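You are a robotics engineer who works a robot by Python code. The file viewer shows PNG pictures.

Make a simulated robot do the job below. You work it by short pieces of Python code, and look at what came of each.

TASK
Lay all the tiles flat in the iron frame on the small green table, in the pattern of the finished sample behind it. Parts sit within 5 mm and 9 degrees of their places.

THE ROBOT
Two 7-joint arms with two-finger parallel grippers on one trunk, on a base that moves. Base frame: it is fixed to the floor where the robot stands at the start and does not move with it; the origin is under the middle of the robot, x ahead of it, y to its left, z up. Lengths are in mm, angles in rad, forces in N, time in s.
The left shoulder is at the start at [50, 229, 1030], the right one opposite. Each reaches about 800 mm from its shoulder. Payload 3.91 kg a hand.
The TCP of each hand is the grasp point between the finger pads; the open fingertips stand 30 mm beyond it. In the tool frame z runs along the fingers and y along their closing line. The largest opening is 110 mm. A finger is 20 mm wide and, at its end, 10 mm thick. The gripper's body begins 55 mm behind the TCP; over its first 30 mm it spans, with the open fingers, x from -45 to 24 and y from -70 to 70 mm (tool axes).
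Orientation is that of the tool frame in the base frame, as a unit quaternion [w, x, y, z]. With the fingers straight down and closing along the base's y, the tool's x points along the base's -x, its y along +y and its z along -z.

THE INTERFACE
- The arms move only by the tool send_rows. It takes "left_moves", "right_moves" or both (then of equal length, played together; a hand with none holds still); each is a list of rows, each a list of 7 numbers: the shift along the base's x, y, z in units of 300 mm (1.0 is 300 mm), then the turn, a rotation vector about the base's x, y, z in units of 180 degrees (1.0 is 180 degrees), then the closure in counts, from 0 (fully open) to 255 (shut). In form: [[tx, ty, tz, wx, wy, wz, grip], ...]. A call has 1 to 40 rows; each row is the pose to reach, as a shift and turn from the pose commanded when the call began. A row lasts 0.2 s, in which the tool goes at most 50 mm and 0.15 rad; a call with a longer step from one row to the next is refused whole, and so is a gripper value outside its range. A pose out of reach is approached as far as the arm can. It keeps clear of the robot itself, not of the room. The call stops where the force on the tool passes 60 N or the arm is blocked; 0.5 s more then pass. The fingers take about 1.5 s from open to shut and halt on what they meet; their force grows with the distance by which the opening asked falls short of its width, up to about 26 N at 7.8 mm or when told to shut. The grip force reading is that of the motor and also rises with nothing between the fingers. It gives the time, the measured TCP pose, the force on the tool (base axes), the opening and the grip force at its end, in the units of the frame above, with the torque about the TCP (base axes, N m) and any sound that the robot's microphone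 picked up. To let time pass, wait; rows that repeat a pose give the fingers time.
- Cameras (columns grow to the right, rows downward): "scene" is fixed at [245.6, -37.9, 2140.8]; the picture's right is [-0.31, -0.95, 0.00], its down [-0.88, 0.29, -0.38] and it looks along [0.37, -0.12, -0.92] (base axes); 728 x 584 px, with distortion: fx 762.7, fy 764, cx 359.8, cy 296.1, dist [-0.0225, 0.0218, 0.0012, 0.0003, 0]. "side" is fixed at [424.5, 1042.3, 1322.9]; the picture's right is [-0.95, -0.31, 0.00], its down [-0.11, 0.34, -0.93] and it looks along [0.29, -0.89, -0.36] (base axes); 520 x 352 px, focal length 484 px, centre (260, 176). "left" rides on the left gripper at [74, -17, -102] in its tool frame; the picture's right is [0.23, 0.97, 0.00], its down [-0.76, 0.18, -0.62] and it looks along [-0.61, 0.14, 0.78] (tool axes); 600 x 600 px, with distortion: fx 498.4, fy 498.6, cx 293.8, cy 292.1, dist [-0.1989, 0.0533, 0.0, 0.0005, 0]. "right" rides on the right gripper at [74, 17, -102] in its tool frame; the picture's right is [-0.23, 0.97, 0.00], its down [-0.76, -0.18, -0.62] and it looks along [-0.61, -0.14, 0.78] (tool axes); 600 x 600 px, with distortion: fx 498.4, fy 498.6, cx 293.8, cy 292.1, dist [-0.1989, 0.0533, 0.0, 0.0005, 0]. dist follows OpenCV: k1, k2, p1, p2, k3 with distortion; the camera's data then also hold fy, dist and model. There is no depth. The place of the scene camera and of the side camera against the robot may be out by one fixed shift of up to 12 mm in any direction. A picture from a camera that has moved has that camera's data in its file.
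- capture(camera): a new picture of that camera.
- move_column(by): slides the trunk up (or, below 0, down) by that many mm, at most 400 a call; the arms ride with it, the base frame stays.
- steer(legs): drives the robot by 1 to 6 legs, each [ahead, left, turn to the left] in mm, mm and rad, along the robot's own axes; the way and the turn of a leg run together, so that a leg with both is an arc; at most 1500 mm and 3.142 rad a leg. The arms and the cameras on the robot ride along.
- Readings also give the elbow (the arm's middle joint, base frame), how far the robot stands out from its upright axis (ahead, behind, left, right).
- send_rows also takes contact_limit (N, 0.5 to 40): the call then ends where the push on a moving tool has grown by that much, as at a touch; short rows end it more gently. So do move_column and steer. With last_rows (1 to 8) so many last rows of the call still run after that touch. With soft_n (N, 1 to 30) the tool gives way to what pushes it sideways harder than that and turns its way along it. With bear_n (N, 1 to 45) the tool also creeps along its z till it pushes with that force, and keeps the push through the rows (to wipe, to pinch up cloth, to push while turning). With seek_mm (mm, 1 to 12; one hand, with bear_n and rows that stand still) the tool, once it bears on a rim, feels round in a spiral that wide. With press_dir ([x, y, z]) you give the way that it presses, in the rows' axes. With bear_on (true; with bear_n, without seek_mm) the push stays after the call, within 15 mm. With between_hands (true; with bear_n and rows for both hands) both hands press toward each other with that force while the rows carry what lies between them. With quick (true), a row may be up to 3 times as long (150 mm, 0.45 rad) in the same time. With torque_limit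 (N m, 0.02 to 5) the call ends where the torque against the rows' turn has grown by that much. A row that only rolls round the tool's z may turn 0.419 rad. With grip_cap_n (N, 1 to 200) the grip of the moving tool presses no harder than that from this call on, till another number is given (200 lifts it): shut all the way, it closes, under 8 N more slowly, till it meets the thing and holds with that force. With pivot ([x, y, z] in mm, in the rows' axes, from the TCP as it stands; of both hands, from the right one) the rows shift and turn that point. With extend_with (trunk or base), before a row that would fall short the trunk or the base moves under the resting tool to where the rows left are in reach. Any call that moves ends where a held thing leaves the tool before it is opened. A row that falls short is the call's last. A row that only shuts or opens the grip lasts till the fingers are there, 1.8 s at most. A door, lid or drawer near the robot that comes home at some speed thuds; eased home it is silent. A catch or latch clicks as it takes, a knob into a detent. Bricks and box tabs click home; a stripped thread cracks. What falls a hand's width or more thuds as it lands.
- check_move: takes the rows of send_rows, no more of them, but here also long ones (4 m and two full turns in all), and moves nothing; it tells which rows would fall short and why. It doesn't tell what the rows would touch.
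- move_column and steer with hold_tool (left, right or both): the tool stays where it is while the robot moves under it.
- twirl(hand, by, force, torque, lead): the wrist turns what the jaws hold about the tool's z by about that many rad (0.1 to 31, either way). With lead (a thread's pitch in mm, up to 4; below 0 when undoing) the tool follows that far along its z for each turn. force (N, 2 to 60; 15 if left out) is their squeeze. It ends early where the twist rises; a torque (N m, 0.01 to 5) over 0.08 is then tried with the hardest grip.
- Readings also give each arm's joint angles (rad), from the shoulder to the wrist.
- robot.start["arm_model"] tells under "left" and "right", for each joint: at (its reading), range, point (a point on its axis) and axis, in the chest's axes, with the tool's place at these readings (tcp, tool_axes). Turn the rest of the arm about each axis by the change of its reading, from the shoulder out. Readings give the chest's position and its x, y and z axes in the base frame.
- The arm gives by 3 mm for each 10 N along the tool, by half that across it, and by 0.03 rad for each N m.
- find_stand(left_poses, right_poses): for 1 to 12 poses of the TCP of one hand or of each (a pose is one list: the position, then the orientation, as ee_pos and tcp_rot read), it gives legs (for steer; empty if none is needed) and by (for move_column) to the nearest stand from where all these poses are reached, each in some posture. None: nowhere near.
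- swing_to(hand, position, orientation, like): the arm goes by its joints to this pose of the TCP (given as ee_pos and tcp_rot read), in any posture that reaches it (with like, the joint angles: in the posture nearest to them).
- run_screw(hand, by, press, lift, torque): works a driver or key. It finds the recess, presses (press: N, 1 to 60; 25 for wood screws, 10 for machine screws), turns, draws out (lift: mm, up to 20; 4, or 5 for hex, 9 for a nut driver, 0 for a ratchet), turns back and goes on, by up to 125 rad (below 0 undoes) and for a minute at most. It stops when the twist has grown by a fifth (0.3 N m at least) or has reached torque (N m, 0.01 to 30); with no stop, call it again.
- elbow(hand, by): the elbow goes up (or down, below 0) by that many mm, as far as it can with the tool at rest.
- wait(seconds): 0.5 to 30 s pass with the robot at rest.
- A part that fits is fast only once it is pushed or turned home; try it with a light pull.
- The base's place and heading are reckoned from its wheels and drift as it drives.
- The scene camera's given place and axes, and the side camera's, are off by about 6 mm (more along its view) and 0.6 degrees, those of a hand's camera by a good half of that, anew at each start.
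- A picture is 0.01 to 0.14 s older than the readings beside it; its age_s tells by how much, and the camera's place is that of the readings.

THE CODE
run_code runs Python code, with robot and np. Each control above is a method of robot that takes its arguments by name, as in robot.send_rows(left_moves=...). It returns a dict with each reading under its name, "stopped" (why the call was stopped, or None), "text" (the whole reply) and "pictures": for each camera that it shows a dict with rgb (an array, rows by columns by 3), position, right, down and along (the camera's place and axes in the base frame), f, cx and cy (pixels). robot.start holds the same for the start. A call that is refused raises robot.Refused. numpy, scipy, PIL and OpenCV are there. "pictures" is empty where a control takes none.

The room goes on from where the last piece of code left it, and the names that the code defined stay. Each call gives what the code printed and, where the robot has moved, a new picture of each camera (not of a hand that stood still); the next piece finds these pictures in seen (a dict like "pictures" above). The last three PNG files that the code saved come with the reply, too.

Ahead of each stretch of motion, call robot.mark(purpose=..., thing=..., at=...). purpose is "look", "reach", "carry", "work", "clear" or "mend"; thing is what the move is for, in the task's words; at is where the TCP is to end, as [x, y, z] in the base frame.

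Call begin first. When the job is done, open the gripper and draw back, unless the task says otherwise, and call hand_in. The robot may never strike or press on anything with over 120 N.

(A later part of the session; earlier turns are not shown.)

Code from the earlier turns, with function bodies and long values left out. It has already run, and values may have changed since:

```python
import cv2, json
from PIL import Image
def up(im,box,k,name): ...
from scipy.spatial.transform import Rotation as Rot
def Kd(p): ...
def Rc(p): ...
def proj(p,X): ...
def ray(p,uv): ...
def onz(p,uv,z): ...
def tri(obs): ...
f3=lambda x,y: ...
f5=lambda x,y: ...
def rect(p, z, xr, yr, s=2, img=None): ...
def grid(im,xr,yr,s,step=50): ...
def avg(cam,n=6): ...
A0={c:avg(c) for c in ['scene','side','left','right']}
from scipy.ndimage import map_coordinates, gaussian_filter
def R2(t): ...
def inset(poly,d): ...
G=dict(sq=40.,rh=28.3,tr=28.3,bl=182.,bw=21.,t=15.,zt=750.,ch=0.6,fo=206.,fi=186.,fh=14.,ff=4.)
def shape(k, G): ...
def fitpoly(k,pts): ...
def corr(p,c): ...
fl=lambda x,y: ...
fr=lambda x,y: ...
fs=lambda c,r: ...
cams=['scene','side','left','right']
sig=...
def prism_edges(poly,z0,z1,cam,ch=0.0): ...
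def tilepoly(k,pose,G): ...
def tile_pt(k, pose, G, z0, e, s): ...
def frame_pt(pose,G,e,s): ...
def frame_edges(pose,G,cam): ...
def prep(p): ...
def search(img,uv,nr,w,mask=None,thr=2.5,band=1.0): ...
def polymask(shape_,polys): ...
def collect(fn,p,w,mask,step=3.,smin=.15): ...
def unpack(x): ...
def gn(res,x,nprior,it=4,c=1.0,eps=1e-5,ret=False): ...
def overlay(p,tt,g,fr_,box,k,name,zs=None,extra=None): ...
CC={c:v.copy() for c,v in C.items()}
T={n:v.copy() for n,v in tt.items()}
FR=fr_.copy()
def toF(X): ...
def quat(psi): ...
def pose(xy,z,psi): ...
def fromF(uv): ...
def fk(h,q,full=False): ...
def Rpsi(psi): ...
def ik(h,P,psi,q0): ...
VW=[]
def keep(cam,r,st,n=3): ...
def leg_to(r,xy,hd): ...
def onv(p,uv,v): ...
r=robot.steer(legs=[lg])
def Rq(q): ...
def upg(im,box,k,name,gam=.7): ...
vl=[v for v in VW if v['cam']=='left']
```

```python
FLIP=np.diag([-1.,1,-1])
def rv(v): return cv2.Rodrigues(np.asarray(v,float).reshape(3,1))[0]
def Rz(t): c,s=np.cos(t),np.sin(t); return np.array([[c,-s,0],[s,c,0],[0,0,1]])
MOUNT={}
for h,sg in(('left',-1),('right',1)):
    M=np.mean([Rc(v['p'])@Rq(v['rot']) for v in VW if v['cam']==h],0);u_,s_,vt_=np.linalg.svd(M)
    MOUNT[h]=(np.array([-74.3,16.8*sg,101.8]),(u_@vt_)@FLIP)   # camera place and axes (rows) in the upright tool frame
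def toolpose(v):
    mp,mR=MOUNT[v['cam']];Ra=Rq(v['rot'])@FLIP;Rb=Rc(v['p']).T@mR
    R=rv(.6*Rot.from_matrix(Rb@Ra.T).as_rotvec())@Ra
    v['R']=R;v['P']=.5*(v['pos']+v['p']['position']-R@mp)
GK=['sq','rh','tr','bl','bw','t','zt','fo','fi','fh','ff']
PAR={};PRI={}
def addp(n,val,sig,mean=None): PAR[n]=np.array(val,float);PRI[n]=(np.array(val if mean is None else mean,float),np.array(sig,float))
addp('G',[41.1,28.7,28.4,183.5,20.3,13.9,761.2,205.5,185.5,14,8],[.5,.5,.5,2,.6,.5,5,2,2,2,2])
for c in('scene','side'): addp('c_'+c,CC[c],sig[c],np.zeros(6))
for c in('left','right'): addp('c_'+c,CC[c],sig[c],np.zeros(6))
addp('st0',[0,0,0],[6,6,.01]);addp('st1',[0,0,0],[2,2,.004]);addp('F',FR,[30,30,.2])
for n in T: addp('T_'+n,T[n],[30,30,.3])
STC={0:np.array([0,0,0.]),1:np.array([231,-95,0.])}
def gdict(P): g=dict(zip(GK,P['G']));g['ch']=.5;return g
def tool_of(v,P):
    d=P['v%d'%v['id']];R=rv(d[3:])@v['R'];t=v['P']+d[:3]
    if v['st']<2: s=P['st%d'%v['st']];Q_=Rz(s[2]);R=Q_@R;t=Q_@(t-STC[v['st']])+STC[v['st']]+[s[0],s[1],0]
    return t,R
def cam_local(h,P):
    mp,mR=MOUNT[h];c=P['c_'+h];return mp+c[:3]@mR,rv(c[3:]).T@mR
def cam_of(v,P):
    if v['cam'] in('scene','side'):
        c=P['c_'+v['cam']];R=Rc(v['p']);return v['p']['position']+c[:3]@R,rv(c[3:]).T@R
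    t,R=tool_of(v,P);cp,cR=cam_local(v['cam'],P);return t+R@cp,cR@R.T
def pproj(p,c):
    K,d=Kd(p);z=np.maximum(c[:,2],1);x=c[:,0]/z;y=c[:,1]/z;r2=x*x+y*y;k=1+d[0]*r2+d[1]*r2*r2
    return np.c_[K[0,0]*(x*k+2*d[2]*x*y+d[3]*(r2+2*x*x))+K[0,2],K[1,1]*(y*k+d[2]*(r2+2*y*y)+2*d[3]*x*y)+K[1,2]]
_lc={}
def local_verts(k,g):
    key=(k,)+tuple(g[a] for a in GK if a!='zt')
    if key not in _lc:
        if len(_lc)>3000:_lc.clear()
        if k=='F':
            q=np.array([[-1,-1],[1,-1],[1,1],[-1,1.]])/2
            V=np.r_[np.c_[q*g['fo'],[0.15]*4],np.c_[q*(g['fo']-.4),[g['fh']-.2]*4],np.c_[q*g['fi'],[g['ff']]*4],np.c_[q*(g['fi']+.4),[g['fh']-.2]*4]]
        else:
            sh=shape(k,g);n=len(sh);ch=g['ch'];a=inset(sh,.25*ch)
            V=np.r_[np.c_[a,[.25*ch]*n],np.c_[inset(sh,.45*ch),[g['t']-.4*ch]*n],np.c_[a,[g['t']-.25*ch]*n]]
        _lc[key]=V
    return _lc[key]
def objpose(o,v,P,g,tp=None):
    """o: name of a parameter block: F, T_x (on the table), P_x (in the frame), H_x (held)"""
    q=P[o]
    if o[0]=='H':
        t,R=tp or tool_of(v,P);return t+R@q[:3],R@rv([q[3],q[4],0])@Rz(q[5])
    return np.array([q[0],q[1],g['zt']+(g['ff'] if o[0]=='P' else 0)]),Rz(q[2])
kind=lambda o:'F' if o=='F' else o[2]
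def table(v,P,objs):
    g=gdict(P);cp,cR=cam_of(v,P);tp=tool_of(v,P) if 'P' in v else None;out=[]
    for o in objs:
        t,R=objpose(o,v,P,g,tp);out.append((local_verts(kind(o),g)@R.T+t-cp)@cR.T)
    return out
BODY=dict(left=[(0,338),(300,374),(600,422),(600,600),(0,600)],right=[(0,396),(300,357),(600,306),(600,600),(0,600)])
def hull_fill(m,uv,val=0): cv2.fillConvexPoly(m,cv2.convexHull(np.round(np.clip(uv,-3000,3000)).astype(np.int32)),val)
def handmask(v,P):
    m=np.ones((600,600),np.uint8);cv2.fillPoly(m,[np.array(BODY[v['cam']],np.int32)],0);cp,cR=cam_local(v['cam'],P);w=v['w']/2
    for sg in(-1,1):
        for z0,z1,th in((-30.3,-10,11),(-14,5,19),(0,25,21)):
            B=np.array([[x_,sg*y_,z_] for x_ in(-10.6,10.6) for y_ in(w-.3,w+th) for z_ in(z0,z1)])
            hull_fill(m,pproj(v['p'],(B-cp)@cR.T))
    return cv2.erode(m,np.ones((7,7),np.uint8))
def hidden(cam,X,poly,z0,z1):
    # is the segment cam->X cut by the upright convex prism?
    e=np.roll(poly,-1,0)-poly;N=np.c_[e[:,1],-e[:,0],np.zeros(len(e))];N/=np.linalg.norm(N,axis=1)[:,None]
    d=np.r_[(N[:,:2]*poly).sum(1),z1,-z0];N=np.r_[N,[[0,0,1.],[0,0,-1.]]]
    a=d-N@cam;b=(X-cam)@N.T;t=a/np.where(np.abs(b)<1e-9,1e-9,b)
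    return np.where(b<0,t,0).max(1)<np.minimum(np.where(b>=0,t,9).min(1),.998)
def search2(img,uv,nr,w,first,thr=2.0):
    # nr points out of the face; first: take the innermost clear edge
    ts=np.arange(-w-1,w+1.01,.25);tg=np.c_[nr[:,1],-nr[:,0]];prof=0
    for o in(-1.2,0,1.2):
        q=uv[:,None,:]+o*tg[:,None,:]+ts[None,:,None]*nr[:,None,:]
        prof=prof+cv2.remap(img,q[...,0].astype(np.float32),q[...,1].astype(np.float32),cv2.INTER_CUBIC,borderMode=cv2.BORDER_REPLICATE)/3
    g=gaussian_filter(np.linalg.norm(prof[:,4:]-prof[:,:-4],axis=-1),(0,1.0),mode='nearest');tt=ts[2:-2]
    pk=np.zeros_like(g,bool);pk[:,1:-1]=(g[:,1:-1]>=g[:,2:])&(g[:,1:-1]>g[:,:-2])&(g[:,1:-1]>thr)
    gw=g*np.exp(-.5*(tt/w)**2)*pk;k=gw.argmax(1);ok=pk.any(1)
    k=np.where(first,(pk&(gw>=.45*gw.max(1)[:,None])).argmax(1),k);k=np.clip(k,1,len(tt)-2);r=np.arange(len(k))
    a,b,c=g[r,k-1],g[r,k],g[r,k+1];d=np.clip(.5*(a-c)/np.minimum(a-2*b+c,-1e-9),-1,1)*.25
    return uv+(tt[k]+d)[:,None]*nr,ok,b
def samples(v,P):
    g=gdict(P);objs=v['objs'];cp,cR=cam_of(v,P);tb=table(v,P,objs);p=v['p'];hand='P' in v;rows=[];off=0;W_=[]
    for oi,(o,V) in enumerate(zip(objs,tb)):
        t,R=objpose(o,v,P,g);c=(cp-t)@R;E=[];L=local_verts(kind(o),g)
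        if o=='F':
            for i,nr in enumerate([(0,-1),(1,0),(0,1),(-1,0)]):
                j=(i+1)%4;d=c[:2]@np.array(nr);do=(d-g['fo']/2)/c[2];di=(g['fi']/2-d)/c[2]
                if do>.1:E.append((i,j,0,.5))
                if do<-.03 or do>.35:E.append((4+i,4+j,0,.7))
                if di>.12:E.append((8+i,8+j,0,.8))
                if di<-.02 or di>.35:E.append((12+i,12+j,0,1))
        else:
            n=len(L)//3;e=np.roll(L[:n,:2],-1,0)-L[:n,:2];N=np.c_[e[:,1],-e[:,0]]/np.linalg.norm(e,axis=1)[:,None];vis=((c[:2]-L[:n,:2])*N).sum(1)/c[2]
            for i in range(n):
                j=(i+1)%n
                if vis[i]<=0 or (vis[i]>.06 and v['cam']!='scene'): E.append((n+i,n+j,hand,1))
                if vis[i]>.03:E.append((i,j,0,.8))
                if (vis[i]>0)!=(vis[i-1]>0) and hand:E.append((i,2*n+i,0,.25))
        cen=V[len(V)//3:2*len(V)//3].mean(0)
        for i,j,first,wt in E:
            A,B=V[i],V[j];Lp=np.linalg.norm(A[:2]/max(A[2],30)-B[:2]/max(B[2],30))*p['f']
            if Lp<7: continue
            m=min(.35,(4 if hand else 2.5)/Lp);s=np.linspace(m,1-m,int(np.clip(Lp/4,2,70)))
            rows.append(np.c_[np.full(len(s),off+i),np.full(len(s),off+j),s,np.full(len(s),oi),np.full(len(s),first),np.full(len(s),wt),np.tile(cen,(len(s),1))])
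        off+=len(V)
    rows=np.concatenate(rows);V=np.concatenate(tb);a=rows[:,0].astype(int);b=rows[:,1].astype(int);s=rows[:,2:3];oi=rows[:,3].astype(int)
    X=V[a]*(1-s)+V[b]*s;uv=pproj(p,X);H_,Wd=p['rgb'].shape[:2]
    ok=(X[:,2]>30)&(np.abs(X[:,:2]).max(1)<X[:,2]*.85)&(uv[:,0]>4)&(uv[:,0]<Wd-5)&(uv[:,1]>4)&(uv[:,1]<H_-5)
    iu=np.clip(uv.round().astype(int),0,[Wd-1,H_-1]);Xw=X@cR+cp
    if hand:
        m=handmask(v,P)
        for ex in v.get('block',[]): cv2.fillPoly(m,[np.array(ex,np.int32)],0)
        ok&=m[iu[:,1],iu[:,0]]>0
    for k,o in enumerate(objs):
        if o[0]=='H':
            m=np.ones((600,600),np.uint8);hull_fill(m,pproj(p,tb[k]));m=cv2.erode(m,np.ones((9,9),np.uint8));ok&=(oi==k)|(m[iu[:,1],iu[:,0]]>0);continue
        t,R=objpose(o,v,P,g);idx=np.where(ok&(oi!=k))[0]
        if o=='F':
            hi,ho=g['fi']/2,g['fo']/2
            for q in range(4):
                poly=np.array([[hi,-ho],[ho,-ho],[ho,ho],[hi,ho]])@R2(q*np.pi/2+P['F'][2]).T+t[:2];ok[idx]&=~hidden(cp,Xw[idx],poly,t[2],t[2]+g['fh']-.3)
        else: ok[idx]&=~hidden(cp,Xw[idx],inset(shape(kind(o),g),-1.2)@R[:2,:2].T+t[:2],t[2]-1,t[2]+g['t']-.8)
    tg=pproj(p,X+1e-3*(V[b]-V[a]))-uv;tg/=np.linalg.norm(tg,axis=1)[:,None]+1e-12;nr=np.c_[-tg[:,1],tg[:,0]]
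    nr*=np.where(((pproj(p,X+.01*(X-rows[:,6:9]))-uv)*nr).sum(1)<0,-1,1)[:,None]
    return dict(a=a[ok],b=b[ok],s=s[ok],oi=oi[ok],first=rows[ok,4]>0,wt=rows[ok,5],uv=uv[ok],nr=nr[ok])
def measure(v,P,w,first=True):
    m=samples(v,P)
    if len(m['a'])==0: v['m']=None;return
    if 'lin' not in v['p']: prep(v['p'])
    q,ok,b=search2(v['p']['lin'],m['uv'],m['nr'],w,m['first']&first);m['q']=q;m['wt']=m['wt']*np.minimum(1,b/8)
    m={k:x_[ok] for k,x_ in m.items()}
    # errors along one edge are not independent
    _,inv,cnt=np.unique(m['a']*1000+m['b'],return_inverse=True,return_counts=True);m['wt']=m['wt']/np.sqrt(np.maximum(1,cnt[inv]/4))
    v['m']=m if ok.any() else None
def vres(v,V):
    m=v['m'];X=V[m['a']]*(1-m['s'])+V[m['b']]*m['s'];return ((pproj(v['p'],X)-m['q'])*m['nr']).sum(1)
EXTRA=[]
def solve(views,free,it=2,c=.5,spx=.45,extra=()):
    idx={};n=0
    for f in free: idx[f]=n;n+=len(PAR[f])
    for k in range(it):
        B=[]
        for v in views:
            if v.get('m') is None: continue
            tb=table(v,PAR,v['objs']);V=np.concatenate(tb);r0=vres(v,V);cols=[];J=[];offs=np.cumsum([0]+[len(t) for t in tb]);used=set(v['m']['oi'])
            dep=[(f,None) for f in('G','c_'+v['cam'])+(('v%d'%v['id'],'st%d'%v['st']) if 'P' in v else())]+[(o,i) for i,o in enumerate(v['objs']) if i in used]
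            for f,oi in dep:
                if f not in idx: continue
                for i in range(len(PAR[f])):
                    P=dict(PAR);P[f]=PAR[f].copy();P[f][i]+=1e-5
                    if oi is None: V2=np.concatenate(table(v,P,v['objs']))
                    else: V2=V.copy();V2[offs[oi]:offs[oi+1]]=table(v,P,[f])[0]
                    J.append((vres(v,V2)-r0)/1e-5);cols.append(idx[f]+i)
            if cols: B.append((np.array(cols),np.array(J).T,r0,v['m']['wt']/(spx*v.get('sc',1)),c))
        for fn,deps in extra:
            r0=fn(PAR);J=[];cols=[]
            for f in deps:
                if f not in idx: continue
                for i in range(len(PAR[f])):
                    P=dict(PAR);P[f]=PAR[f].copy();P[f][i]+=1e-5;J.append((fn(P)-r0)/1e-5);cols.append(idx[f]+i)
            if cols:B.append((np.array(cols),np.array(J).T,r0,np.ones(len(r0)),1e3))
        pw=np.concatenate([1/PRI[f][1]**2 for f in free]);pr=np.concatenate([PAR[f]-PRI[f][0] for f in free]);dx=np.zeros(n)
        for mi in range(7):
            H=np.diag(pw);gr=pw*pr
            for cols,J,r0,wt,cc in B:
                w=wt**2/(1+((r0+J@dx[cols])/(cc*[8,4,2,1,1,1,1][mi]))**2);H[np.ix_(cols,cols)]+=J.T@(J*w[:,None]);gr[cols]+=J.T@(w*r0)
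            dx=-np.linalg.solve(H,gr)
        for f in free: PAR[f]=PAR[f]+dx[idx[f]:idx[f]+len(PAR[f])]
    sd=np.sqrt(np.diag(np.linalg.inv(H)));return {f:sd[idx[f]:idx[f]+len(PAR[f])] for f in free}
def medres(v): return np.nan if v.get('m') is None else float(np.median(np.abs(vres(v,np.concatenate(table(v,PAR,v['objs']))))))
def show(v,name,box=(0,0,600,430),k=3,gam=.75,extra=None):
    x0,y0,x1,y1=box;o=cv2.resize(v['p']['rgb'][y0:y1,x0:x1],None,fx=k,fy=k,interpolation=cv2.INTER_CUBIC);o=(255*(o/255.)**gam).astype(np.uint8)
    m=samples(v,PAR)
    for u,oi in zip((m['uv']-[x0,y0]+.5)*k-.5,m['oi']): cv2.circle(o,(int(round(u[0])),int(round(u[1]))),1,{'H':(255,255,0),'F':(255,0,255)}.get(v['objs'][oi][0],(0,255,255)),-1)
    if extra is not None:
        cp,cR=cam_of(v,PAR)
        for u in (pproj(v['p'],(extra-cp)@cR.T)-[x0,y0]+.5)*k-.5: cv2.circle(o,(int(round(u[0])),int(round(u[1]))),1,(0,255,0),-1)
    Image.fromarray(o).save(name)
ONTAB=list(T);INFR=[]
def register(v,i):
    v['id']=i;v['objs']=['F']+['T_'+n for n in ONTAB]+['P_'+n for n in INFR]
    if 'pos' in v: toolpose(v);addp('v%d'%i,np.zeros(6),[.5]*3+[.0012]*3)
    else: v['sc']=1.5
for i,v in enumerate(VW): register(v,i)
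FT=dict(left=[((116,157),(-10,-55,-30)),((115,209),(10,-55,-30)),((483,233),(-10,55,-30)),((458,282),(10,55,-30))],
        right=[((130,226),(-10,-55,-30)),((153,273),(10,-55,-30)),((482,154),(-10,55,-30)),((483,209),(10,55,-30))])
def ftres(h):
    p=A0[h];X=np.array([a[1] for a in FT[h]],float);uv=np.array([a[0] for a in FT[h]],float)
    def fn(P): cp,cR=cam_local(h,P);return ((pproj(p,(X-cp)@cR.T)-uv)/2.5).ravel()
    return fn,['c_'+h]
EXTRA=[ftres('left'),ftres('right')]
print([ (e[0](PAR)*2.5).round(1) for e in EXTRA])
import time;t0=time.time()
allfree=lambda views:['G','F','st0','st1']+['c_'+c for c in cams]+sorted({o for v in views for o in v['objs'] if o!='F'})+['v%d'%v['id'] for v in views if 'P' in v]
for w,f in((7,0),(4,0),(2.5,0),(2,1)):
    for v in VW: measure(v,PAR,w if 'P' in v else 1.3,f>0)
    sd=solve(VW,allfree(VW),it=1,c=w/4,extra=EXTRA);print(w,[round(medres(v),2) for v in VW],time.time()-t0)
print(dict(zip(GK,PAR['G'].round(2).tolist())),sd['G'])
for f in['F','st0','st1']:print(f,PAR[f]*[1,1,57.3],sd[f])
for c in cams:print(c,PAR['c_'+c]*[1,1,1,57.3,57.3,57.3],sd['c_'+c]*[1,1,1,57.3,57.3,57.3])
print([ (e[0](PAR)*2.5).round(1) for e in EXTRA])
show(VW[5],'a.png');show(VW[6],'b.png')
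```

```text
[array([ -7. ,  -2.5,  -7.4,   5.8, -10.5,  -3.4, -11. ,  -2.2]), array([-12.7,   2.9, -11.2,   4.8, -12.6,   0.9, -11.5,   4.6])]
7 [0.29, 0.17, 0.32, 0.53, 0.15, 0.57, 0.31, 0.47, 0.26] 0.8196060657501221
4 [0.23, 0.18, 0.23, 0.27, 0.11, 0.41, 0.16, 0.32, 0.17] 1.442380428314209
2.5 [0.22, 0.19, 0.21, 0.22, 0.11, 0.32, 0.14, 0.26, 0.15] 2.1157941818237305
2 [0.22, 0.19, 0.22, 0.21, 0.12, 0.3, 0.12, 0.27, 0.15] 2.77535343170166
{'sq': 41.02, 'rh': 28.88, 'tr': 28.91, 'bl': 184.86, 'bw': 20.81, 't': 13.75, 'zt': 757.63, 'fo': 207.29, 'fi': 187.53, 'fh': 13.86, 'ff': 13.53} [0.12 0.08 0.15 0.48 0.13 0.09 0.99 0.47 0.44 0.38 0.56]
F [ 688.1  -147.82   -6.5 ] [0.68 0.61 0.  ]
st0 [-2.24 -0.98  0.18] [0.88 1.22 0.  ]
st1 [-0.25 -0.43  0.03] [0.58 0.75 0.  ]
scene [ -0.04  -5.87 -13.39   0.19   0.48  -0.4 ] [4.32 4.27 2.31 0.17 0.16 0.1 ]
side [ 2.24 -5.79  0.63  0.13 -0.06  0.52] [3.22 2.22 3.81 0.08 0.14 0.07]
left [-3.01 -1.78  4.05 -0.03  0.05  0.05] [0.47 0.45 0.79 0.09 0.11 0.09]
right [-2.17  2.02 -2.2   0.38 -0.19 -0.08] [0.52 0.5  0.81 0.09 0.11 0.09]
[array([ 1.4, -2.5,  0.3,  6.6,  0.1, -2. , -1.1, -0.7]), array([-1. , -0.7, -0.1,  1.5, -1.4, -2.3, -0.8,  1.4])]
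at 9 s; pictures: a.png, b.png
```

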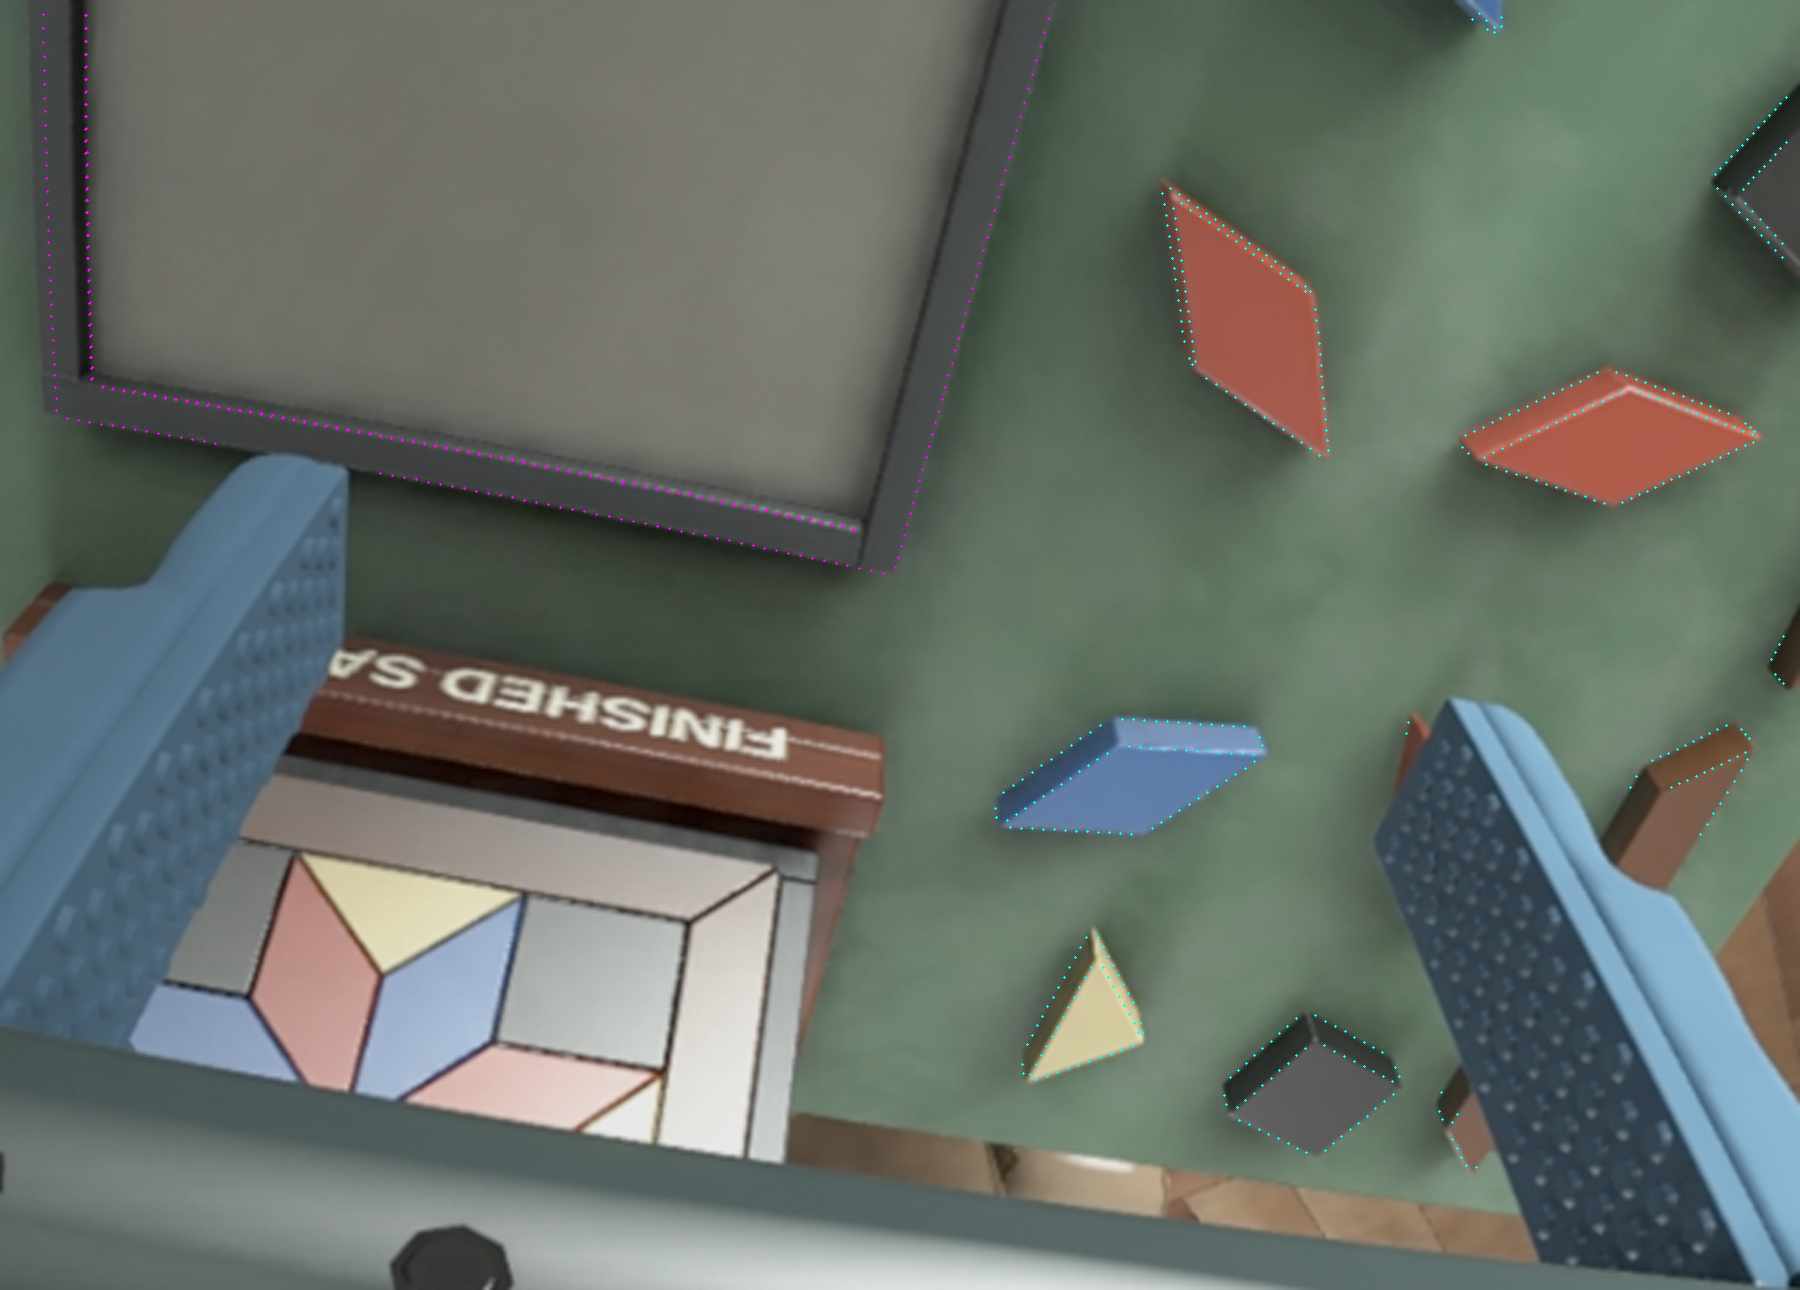

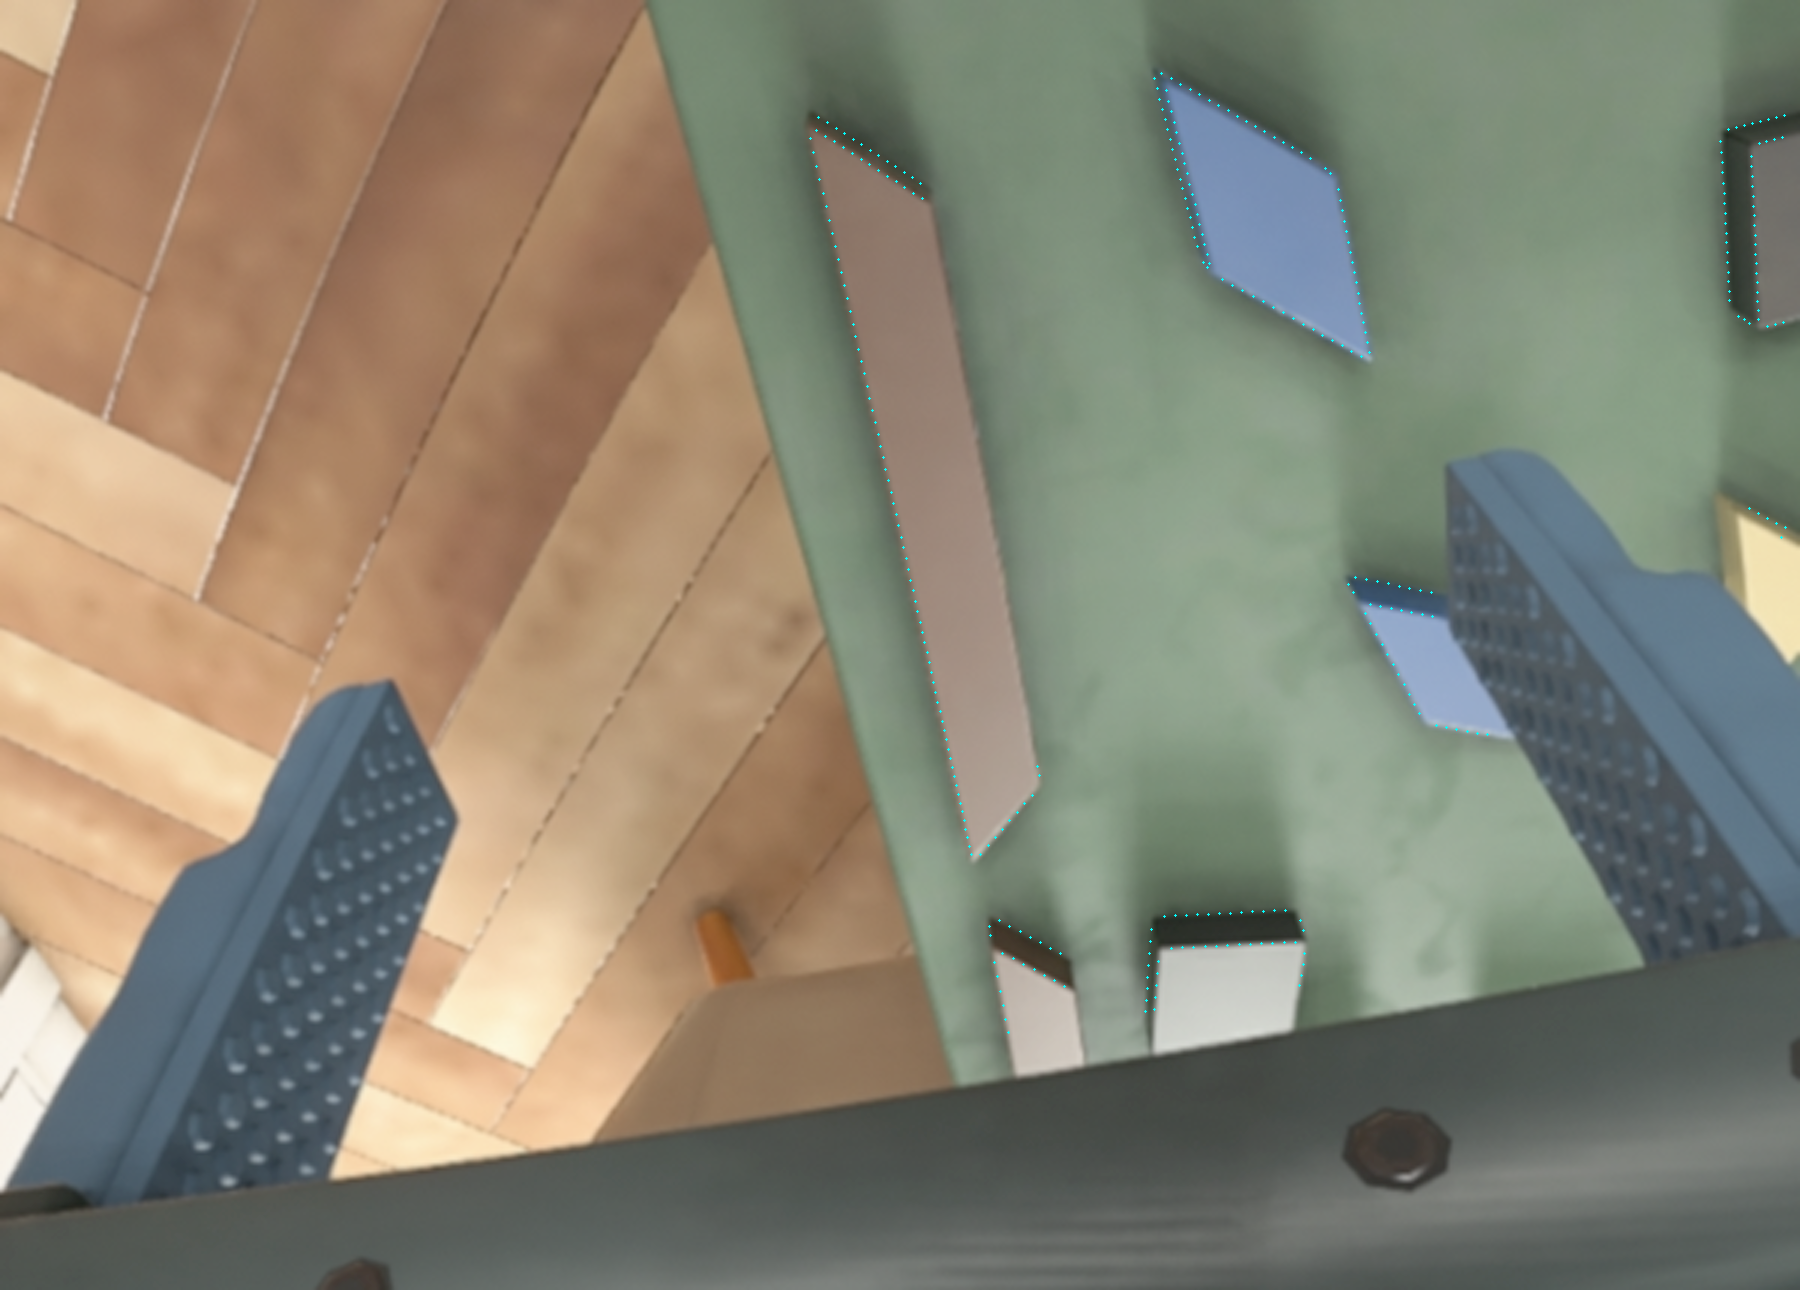

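```python
v=VW[5];cp,cR=cam_of(v,PAR);pp=dict(v['p']);pp['position']=cp;pp['right'],pp['down'],pp['along']=cR
zt=PAR['G'][6]
c_=onz(pp,[(14.6,137),(26.2,126.2),(299,190),(287,176.6)],zt+14);print(c_,np.linalg.norm(c_[0]-c_[2]),np.linalg.norm(c_[1]-c_[3]))
for z in(6,8,10):print(z,onz(pp,[(29.8,123.6)],zt+z))
tiles_=[]
for h in('left','right'):
    im=np.mean([v['p']['rgb'].astype(float) for v in VW if v['cam']==h],0).astype(np.uint8);row=[]
    for (u,vv),_ in FT[h]:
        o=cv2.resize(im[vv-16:vv+16,u-16:u+16],None,fx=14,fy=14,interpolation=cv2.INTER_CUBIC);o=(255*(o/255.)**.6).astype(np.uint8)
        cv2.drawMarker(o,(16*14+7,16*14+7),(255,0,0),cv2.MARKER_CROSS,14,1);row.append(o)
    tiles_.append(np.concatenate(row,1))
Image.fromarray(np.concatenate(tiles_,0)).save('a.png')
```

```text
[[ 778.09 -265.07  771.63]
 [ 769.35 -254.49  771.63]
 [ 801.25  -55.8   771.63]
 [ 791.67  -65.68  771.63]] 210.54038187428142 190.13062082634175
6 [[ 770.44 -255.57  763.63]]
8 [[ 769.64 -254.52  765.63]]
10 [[ 768.85 -253.48  767.63]]
at 9 s; pictures: a.png
```

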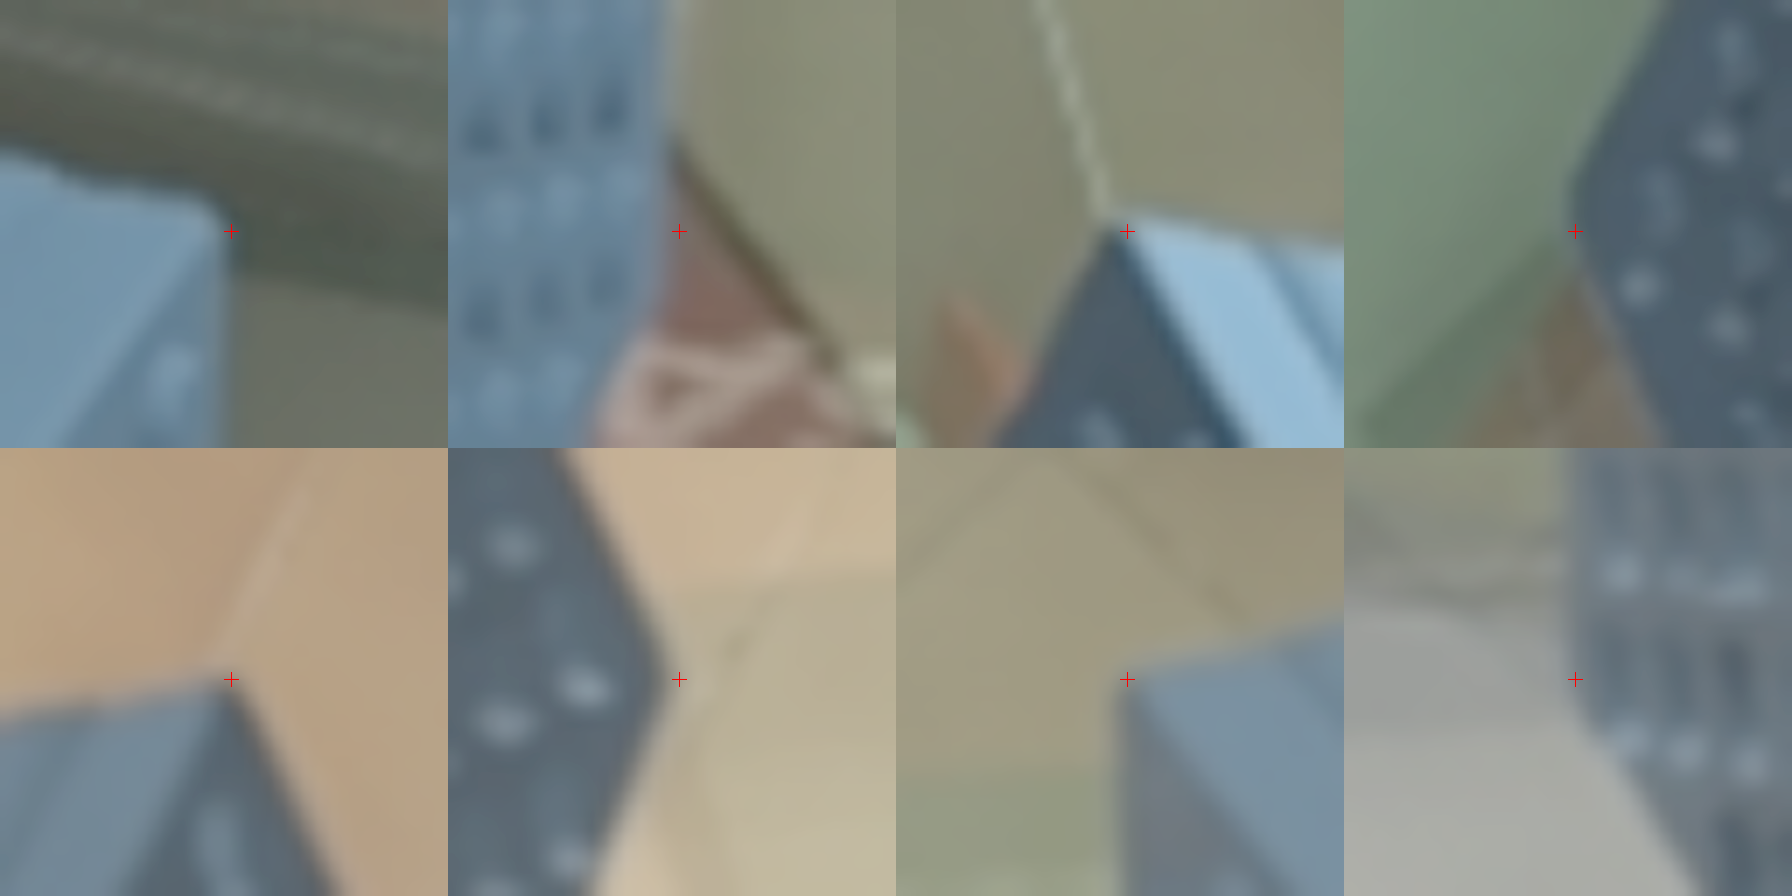

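```python
FT=dict(left=[((115.9,155.0),(-10,-55,-30)),((113.9,212.5),(10,-55,-30)),((482.1,231.3),(-10,55,-30)),((457.2,280.3),(10,55,-30))],
        right=[((130,225.4),(-10,-55.1,-30)),((152.9,273.2),(10,-55.1,-30)),((481.2,153.3),(-10,55.1,-30)),((482.5,211.3),(10,55.1,-30))])
def ftres(h):
    p=A0[h];X=np.array([a[1] for a in FT[h]],float);uv=np.array([a[0] for a in FT[h]],float)
    def fn(P): cp,cR=cam_local(h,P);return ((pproj(p,(X-cp)@cR.T)-uv)/1.2).ravel()
    return fn,['c_'+h]
EXTRA=[ftres('left'),ftres('right')]
PAR['G'][7:]=[210,190,14,8];PRI['G'][0][6:]=[758,210,190,14,8];PRI['G'][1][7:]=[1,1,.5,.5];PRI['G'][0][:6]=[41,28.8,28.7,184.5,20.7,14]
th=PAR['F'][2];PAR['F'][:2]=(c_[1,:2]+c_[3,:2])/2-R2(th)@[95,0]
for w,f in((3,0),(2,0),(2,1),(1.7,1)):
    for v in VW: measure(v,PAR,w if 'P' in v else 1.3,f>0)
    sd=solve(VW,allfree(VW),it=1,c=w/4,extra=EXTRA);print(w,[round(medres(v),2) for v in VW])
def report(sd):
    print(dict(zip(GK,PAR['G'].round(2).tolist())),sd['G'])
    for f in['F','st0','st1']:print(f,PAR[f]*[1,1,57.3],sd[f])
    for c in cams:print(c,PAR['c_'+c]*[1,1,1,57.3,57.3,57.3],sd['c_'+c]*[1,1,1,57.3,57.3,57.3])
    print([ (e[0](PAR)*1.2).round(1) for e in EXTRA[:2]])
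report(sd)
show(VW[5],'a.png',(0,0,400,220),4);show(VW[3],'b.png',(80,140,600,400))
```

```text
3 [0.23, 0.19, 0.22, 0.23, 0.14, 0.25, 0.14, 0.24, 0.17]
2 [0.22, 0.18, 0.21, 0.21, 0.13, 0.22, 0.13, 0.2, 0.15]
2 [0.22, 0.18, 0.22, 0.21, 0.13, 0.22, 0.12, 0.22, 0.14]
1.7 [0.22, 0.18, 0.21, 0.21, 0.13, 0.22, 0.12, 0.2, 0.14]
{'sq': 41.11, 'rh': 28.93, 'tr': 28.98, 'bl': 185.06, 'bw': 20.88, 't': 13.71, 'zt': 757.96, 'fo': 208.88, 'fi': 189.15, 'fh': 14.97, 'ff': 7.96} [0.12 0.07 0.15 0.44 0.13 0.09 0.72 0.38 0.36 0.31 0.37]
F [ 687.31 -147.86   -6.52] [0.55 0.54 0.  ]
st0 [-2.69 -1.21  0.17] [0.82 1.17 0.  ]
st1 [-0.17 -0.55  0.04] [0.57 0.75 0.  ]
scene [  3.12  -9.73 -17.19   0.06   0.34  -0.37] [4.3  4.3  1.96 0.17 0.16 0.08]
side [-1.14 -7.4  -3.86  0.07  0.07  0.47] [3.04 2.18 3.62 0.08 0.13 0.07]
left [-3.08 -2.01  4.31 -0.19  0.18  0.13] [0.34 0.3  0.44 0.09 0.1  0.08]
right [-2.36  1.85 -2.72  0.31 -0.16 -0.18] [0.37 0.33 0.46 0.09 0.1  0.08]
[array([-0. , -1.1,  0. ,  2.6,  0.4, -1.2, -1. ,  0.2]), array([-0.3, -0.1,  0.5,  1.1, -0.2, -0.8,  0. , -0.4])]
at 9 s; pictures: a.png, b.png
```

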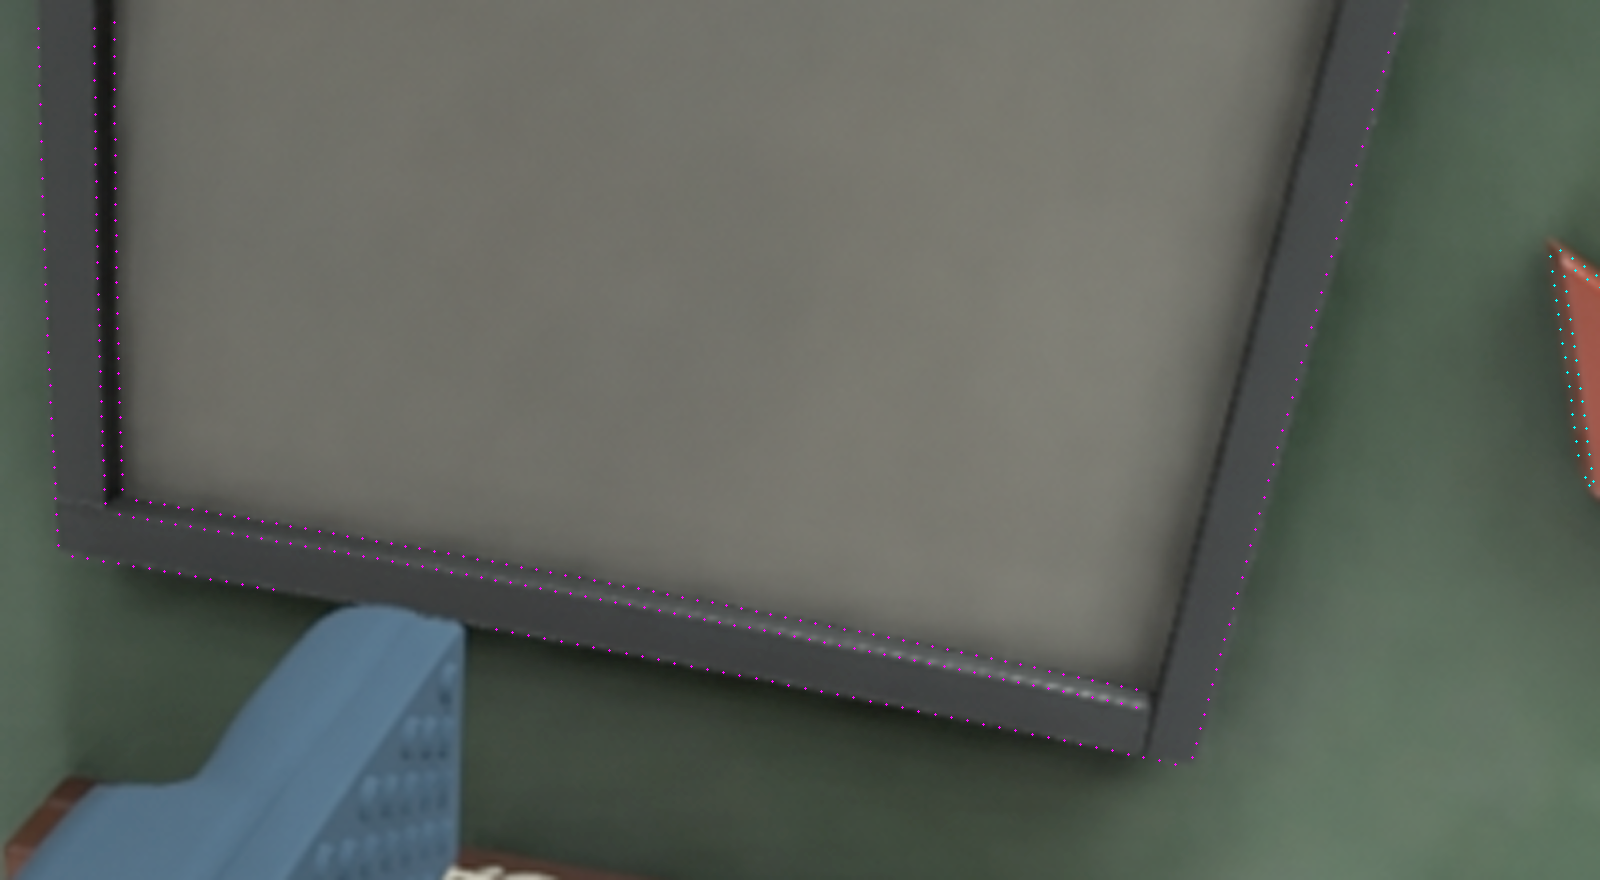

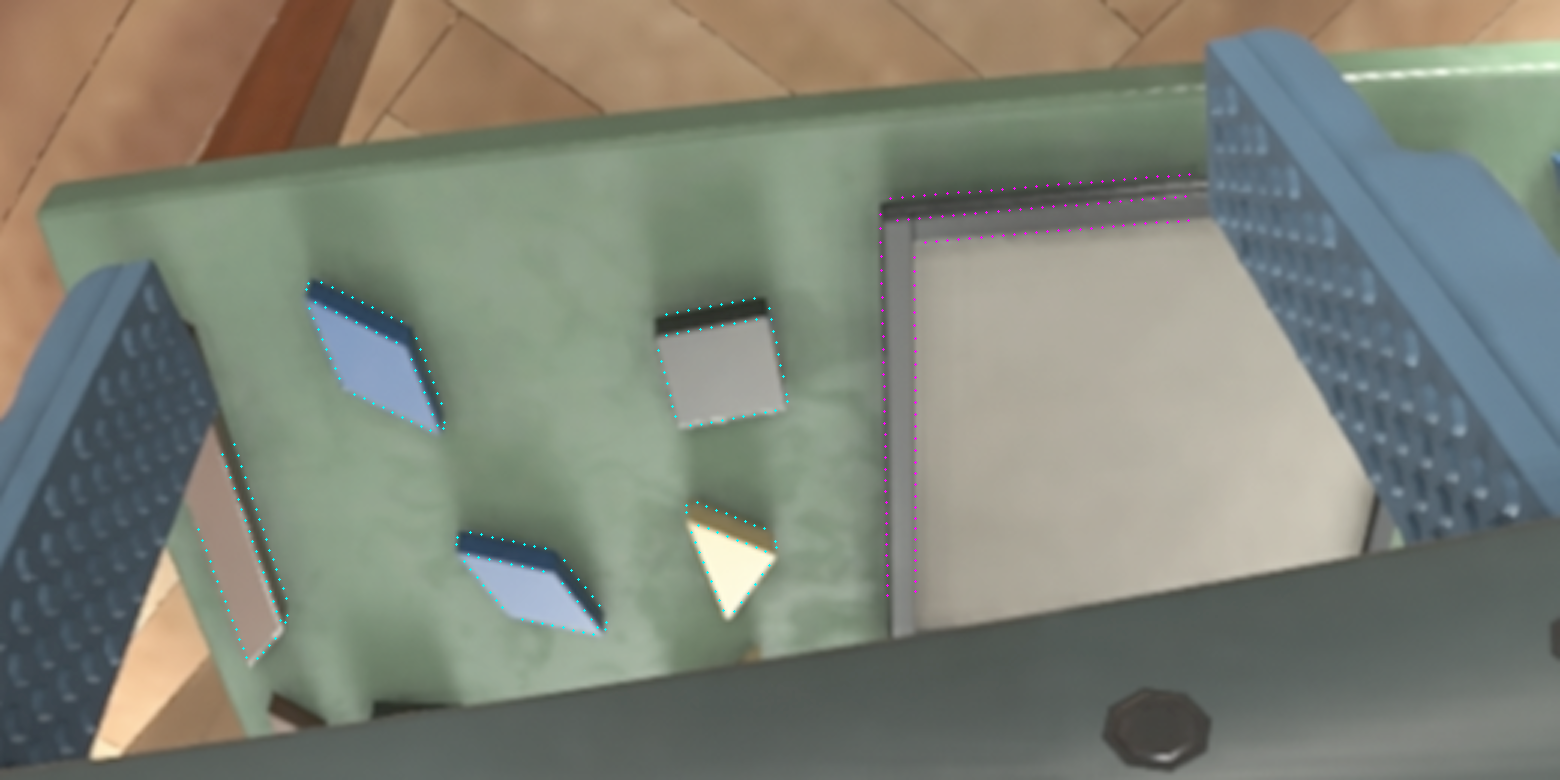

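```python
LAST=r
def Fx(uv): return PAR['F'][:2]+R2(PAR['F'][2])@np.array(uv,float)
def xF(X): X=np.array(X,float);return np.concatenate([(X[...,:2]-PAR['F'][:2])@R2(PAR['F'][2]),X[...,2:]],-1)
def gd(): return gdict(PAR)
def yaw(R): return np.arctan2(R[1,0],R[0,0])
wrap=lambda a,m=2*np.pi:(a+m/2)%m-m/2
CMD={};GRIP=dict(left=0.,right=0.);HELD=dict(left=None,right=None)
for h in('left','right'):
    v=[v for v in VW if v['cam']==h][-1];t,R=tool_of(v,PAR);CMD[h]=[t.copy(),R.copy()]
cnt=lambda w:float(np.clip(255*(1-w/110.),0,255))
ss=lambda t:(lambda u:u*u*(3-2*u))(np.clip(t,0,1))
def boxpts(x,y,z,n=4): return np.array([[a,b,c] for a in np.linspace(*x,n) for b in np.linspace(*y,n+1) for c in np.linspace(*z,n)])
def handpts(h,w):
    sg=-1 if h=='left' else 1
    return np.r_[boxpts((-10,10),(w/2,w/2+10),(-30,-10),2),boxpts((-10,10),(-w/2-10,-w/2),(-30,-10),2),boxpts((-11,11),(-w/2-21,w/2+21),(-10,55),3),
      boxpts((-24,45),(-72,72),(55,125)),boxpts((-45,45),(-45,45),(125,235)),boxpts((-98,-55),(17*sg-20,17*sg+20),(85,135),3)]
def sdbox(X,c,hs): q=np.abs(X-c)-hs;return np.linalg.norm(np.maximum(q,0),axis=1)+np.minimum(q.max(1),0)
def sample_clear(X):
    Y=xF(X);zt=gd()['zt'];d1=sdbox(Y,np.array([235,0,zt+16]),np.array([74,115,16]))
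    a=np.radians(22);Z=Y-[190,0,zt+20];Z=np.c_[Z[:,0]*np.sin(a)+Z[:,2]*np.cos(a),Z[:,1],Z[:,0]*np.cos(a)-Z[:,2]*np.sin(a)]
    return min(d1.min(),sdbox(Z,np.array([106,0,5]),np.array([110,107,18])).min())
def heldpts(h):
    if HELD[h] is None: return np.zeros((0,3))
    q=PAR['H_'+HELD[h]];V=local_verts(HELD[h][0],gd());V=np.r_[V,(V+np.roll(V,1,0))/2];return V@(rv([q[3],q[4],0])@Rz(q[5])).T+q[:3]
def curve(h,P1,psi1,zmid=None,via=None,w1=None,lift=.25,drop=.25,gspan=(.15,.7),vmax=42.,nmin=3):
    """one flowing path from the commanded pose: up, across and down; gives poses and grips per row"""
    P0,R0=CMD[h];P1=np.array(P1,float);d=Rot.from_matrix(Rz(psi1)@R0.T).as_rotvec();g0=GRIP[h];g1=g0 if w1 is None else cnt(w1)
    def at(t):
        if zmid is None: s=ss(t);z=P0[2]+(P1[2]-P0[2])*s
        else:
            s=ss((t-lift*.55)/(1-lift*.55-drop*.35));z=P0[2]+(zmid-P0[2])*ss(t/max(lift,1e-3))+(P1[2]-zmid)*ss((t-1+drop)/max(drop,1e-3))
        c=(P0[:2]+P1[:2])/2 if via is None else np.array(via);xy=(1-s)**2*P0[:2]+2*s*(1-s)*c+s*s*P1[:2]
        return np.r_[xy,z],d*s,g0+(g1-g0)*np.clip((t-gspan[0])/(gspan[1]-gspan[0]),0,1)
    for n in range(nmin,41):
        L=[at(t) for t in np.linspace(0,1,n+1)]
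        if max(np.linalg.norm(a[0]-b[0]) for a,b in zip(L,L[1:]))<=vmax and max(np.linalg.norm(a[1]-b[1]) for a,b in zip(L,L[1:]))<=.145: break
    return L[1:]
def clearance(h,L):
    o='left' if h=='right' else 'right';O=handpts(o,110*(1-GRIP[o]/255))@CMD[o][1].T+CMD[o][0];ds=[];do=[]
    from scipy.spatial import cKDTree
    kd=cKDTree(O)
    for P,d,g in L:
        X=np.r_[handpts(h,110*(1-g/255)),heldpts(h)]@(rv(d)@CMD[h][1]).T+P;ds.append(sample_clear(X));do.append(kd.query(X)[0].min())
    return round(min(ds)),round(min(do))
def rows_of(h,L): return [[*map(float,(P-CMD[h][0])/300),*map(float,d/np.pi),float(g)] for P,d,g in L]
def send(paths,**kw):
    global LAST
    n=max(len(L) for L in paths.values());paths={h:L+[L[-1]]*(n-len(L)) for h,L in paths.items()}
    r=robot.send_rows(**{h+'_moves':rows_of(h,L) for h,L in paths.items()},**kw);LAST=r
    for h,L in paths.items():
        CMD[h]=[L[-1][0].copy(),rv(L[-1][1])@CMD[h][1]];GRIP[h]=L[-1][2]
        if r['stopped']: CMD[h]=[np.array(r[h+'_ee_pos'],float),CMD[h][1]]
        e=Rot.from_matrix(Rq(r[h+'_tcp_rot'])@FLIP@CMD[h][1].T).as_rotvec()
        print(h,'rows',n,'t',r['clock'],'pos',r[h+'_ee_pos'],'err',np.array(r[h+'_ee_pos'])-CMD[h][0],(e*1e3).round(),'w',r[h+'_gripper_width'],'gf',r[h+'_finger_force'],'F',r[h+'_ft_force'],'stop',r['stopped'])
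    if r['stopped'] or 'sound' in r['text'] or 'short' in r['text']: print(r['text'])
    return r
def look(h,n=3):
    v=keep(h,LAST,2,n);register(v,len(VW)-1);v['cmd']=[CMD[h][0].copy(),CMD[h][1].copy()]
    if HELD[h]: v['objs'].append('H_'+HELD[h])
    return v
def local(v,free=(),ws=(5,3,2,1.7)):
    for w in ws:
        measure(v,PAR,w,w<2.5);sd=solve([v],['v%d'%v['id']]+list(free),it=1,c=max(.45,w/4))
    t,R=tool_of(v,PAR);print('view',v['id'],'res',round(medres(v),2),'tool-cmd',t-v['cmd'][0],(Rot.from_matrix(R@v['cmd'][1].T).as_rotvec()*1e3).round(1),'noise',PAR['v%d'%v['id']]*[1,1,1,1e3,1e3,1e3],'sd',sd['v%d'%v['id']][:3]);return sd
GW=dict(S='sq',R='rh',U='rh',T='tr',B='bw')
def pickyaw(n,near):
    # hand yaw for tile n, nearest to 'near' degrees against the frame
    m={'S':np.pi/2}.get(n[0],np.pi);a=PAR['F'][2]+np.radians(near);c=[a+wrap(PAR['T_'+n][2]-a,m)]
    if n[0] in'RU':c.append(a+wrap(PAR['T_'+n][2]+np.pi/4-a,m))
    return min(c,key=lambda x:abs(x-a))
DEPTH=5.;HOV=30.
def zgrip(): g=gd();return g['zt']+g['t']-DEPTH+30
def hover_path(h,n,near,**kw): return curve(h,np.r_[PAR['T_'+n][:2],zgrip()+HOV],pickyaw(n,near),w1=gd()[GW[n[0]]]+16,**kw)
LR=hover_path('right','BR2',0,nmin=11,gspan=(0,.7));LL=hover_path('left','BL1',0,via=Fx([90,300]),nmin=13,gspan=(0,.7))
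LR=hover_path('right','BR2',0,nmin=len(LL),gspan=(0,.7))
print(len(LL),len(LR),clearance('left',LL),clearance('right',LR))
print(robot.check_move(left_moves=rows_of('left',LL),right_moves=rows_of('right',LR))['text'])
```

```text
13 13 (109, 306) (237, 296)
every row is in reach
at 9 s; pictures: scene, side
```

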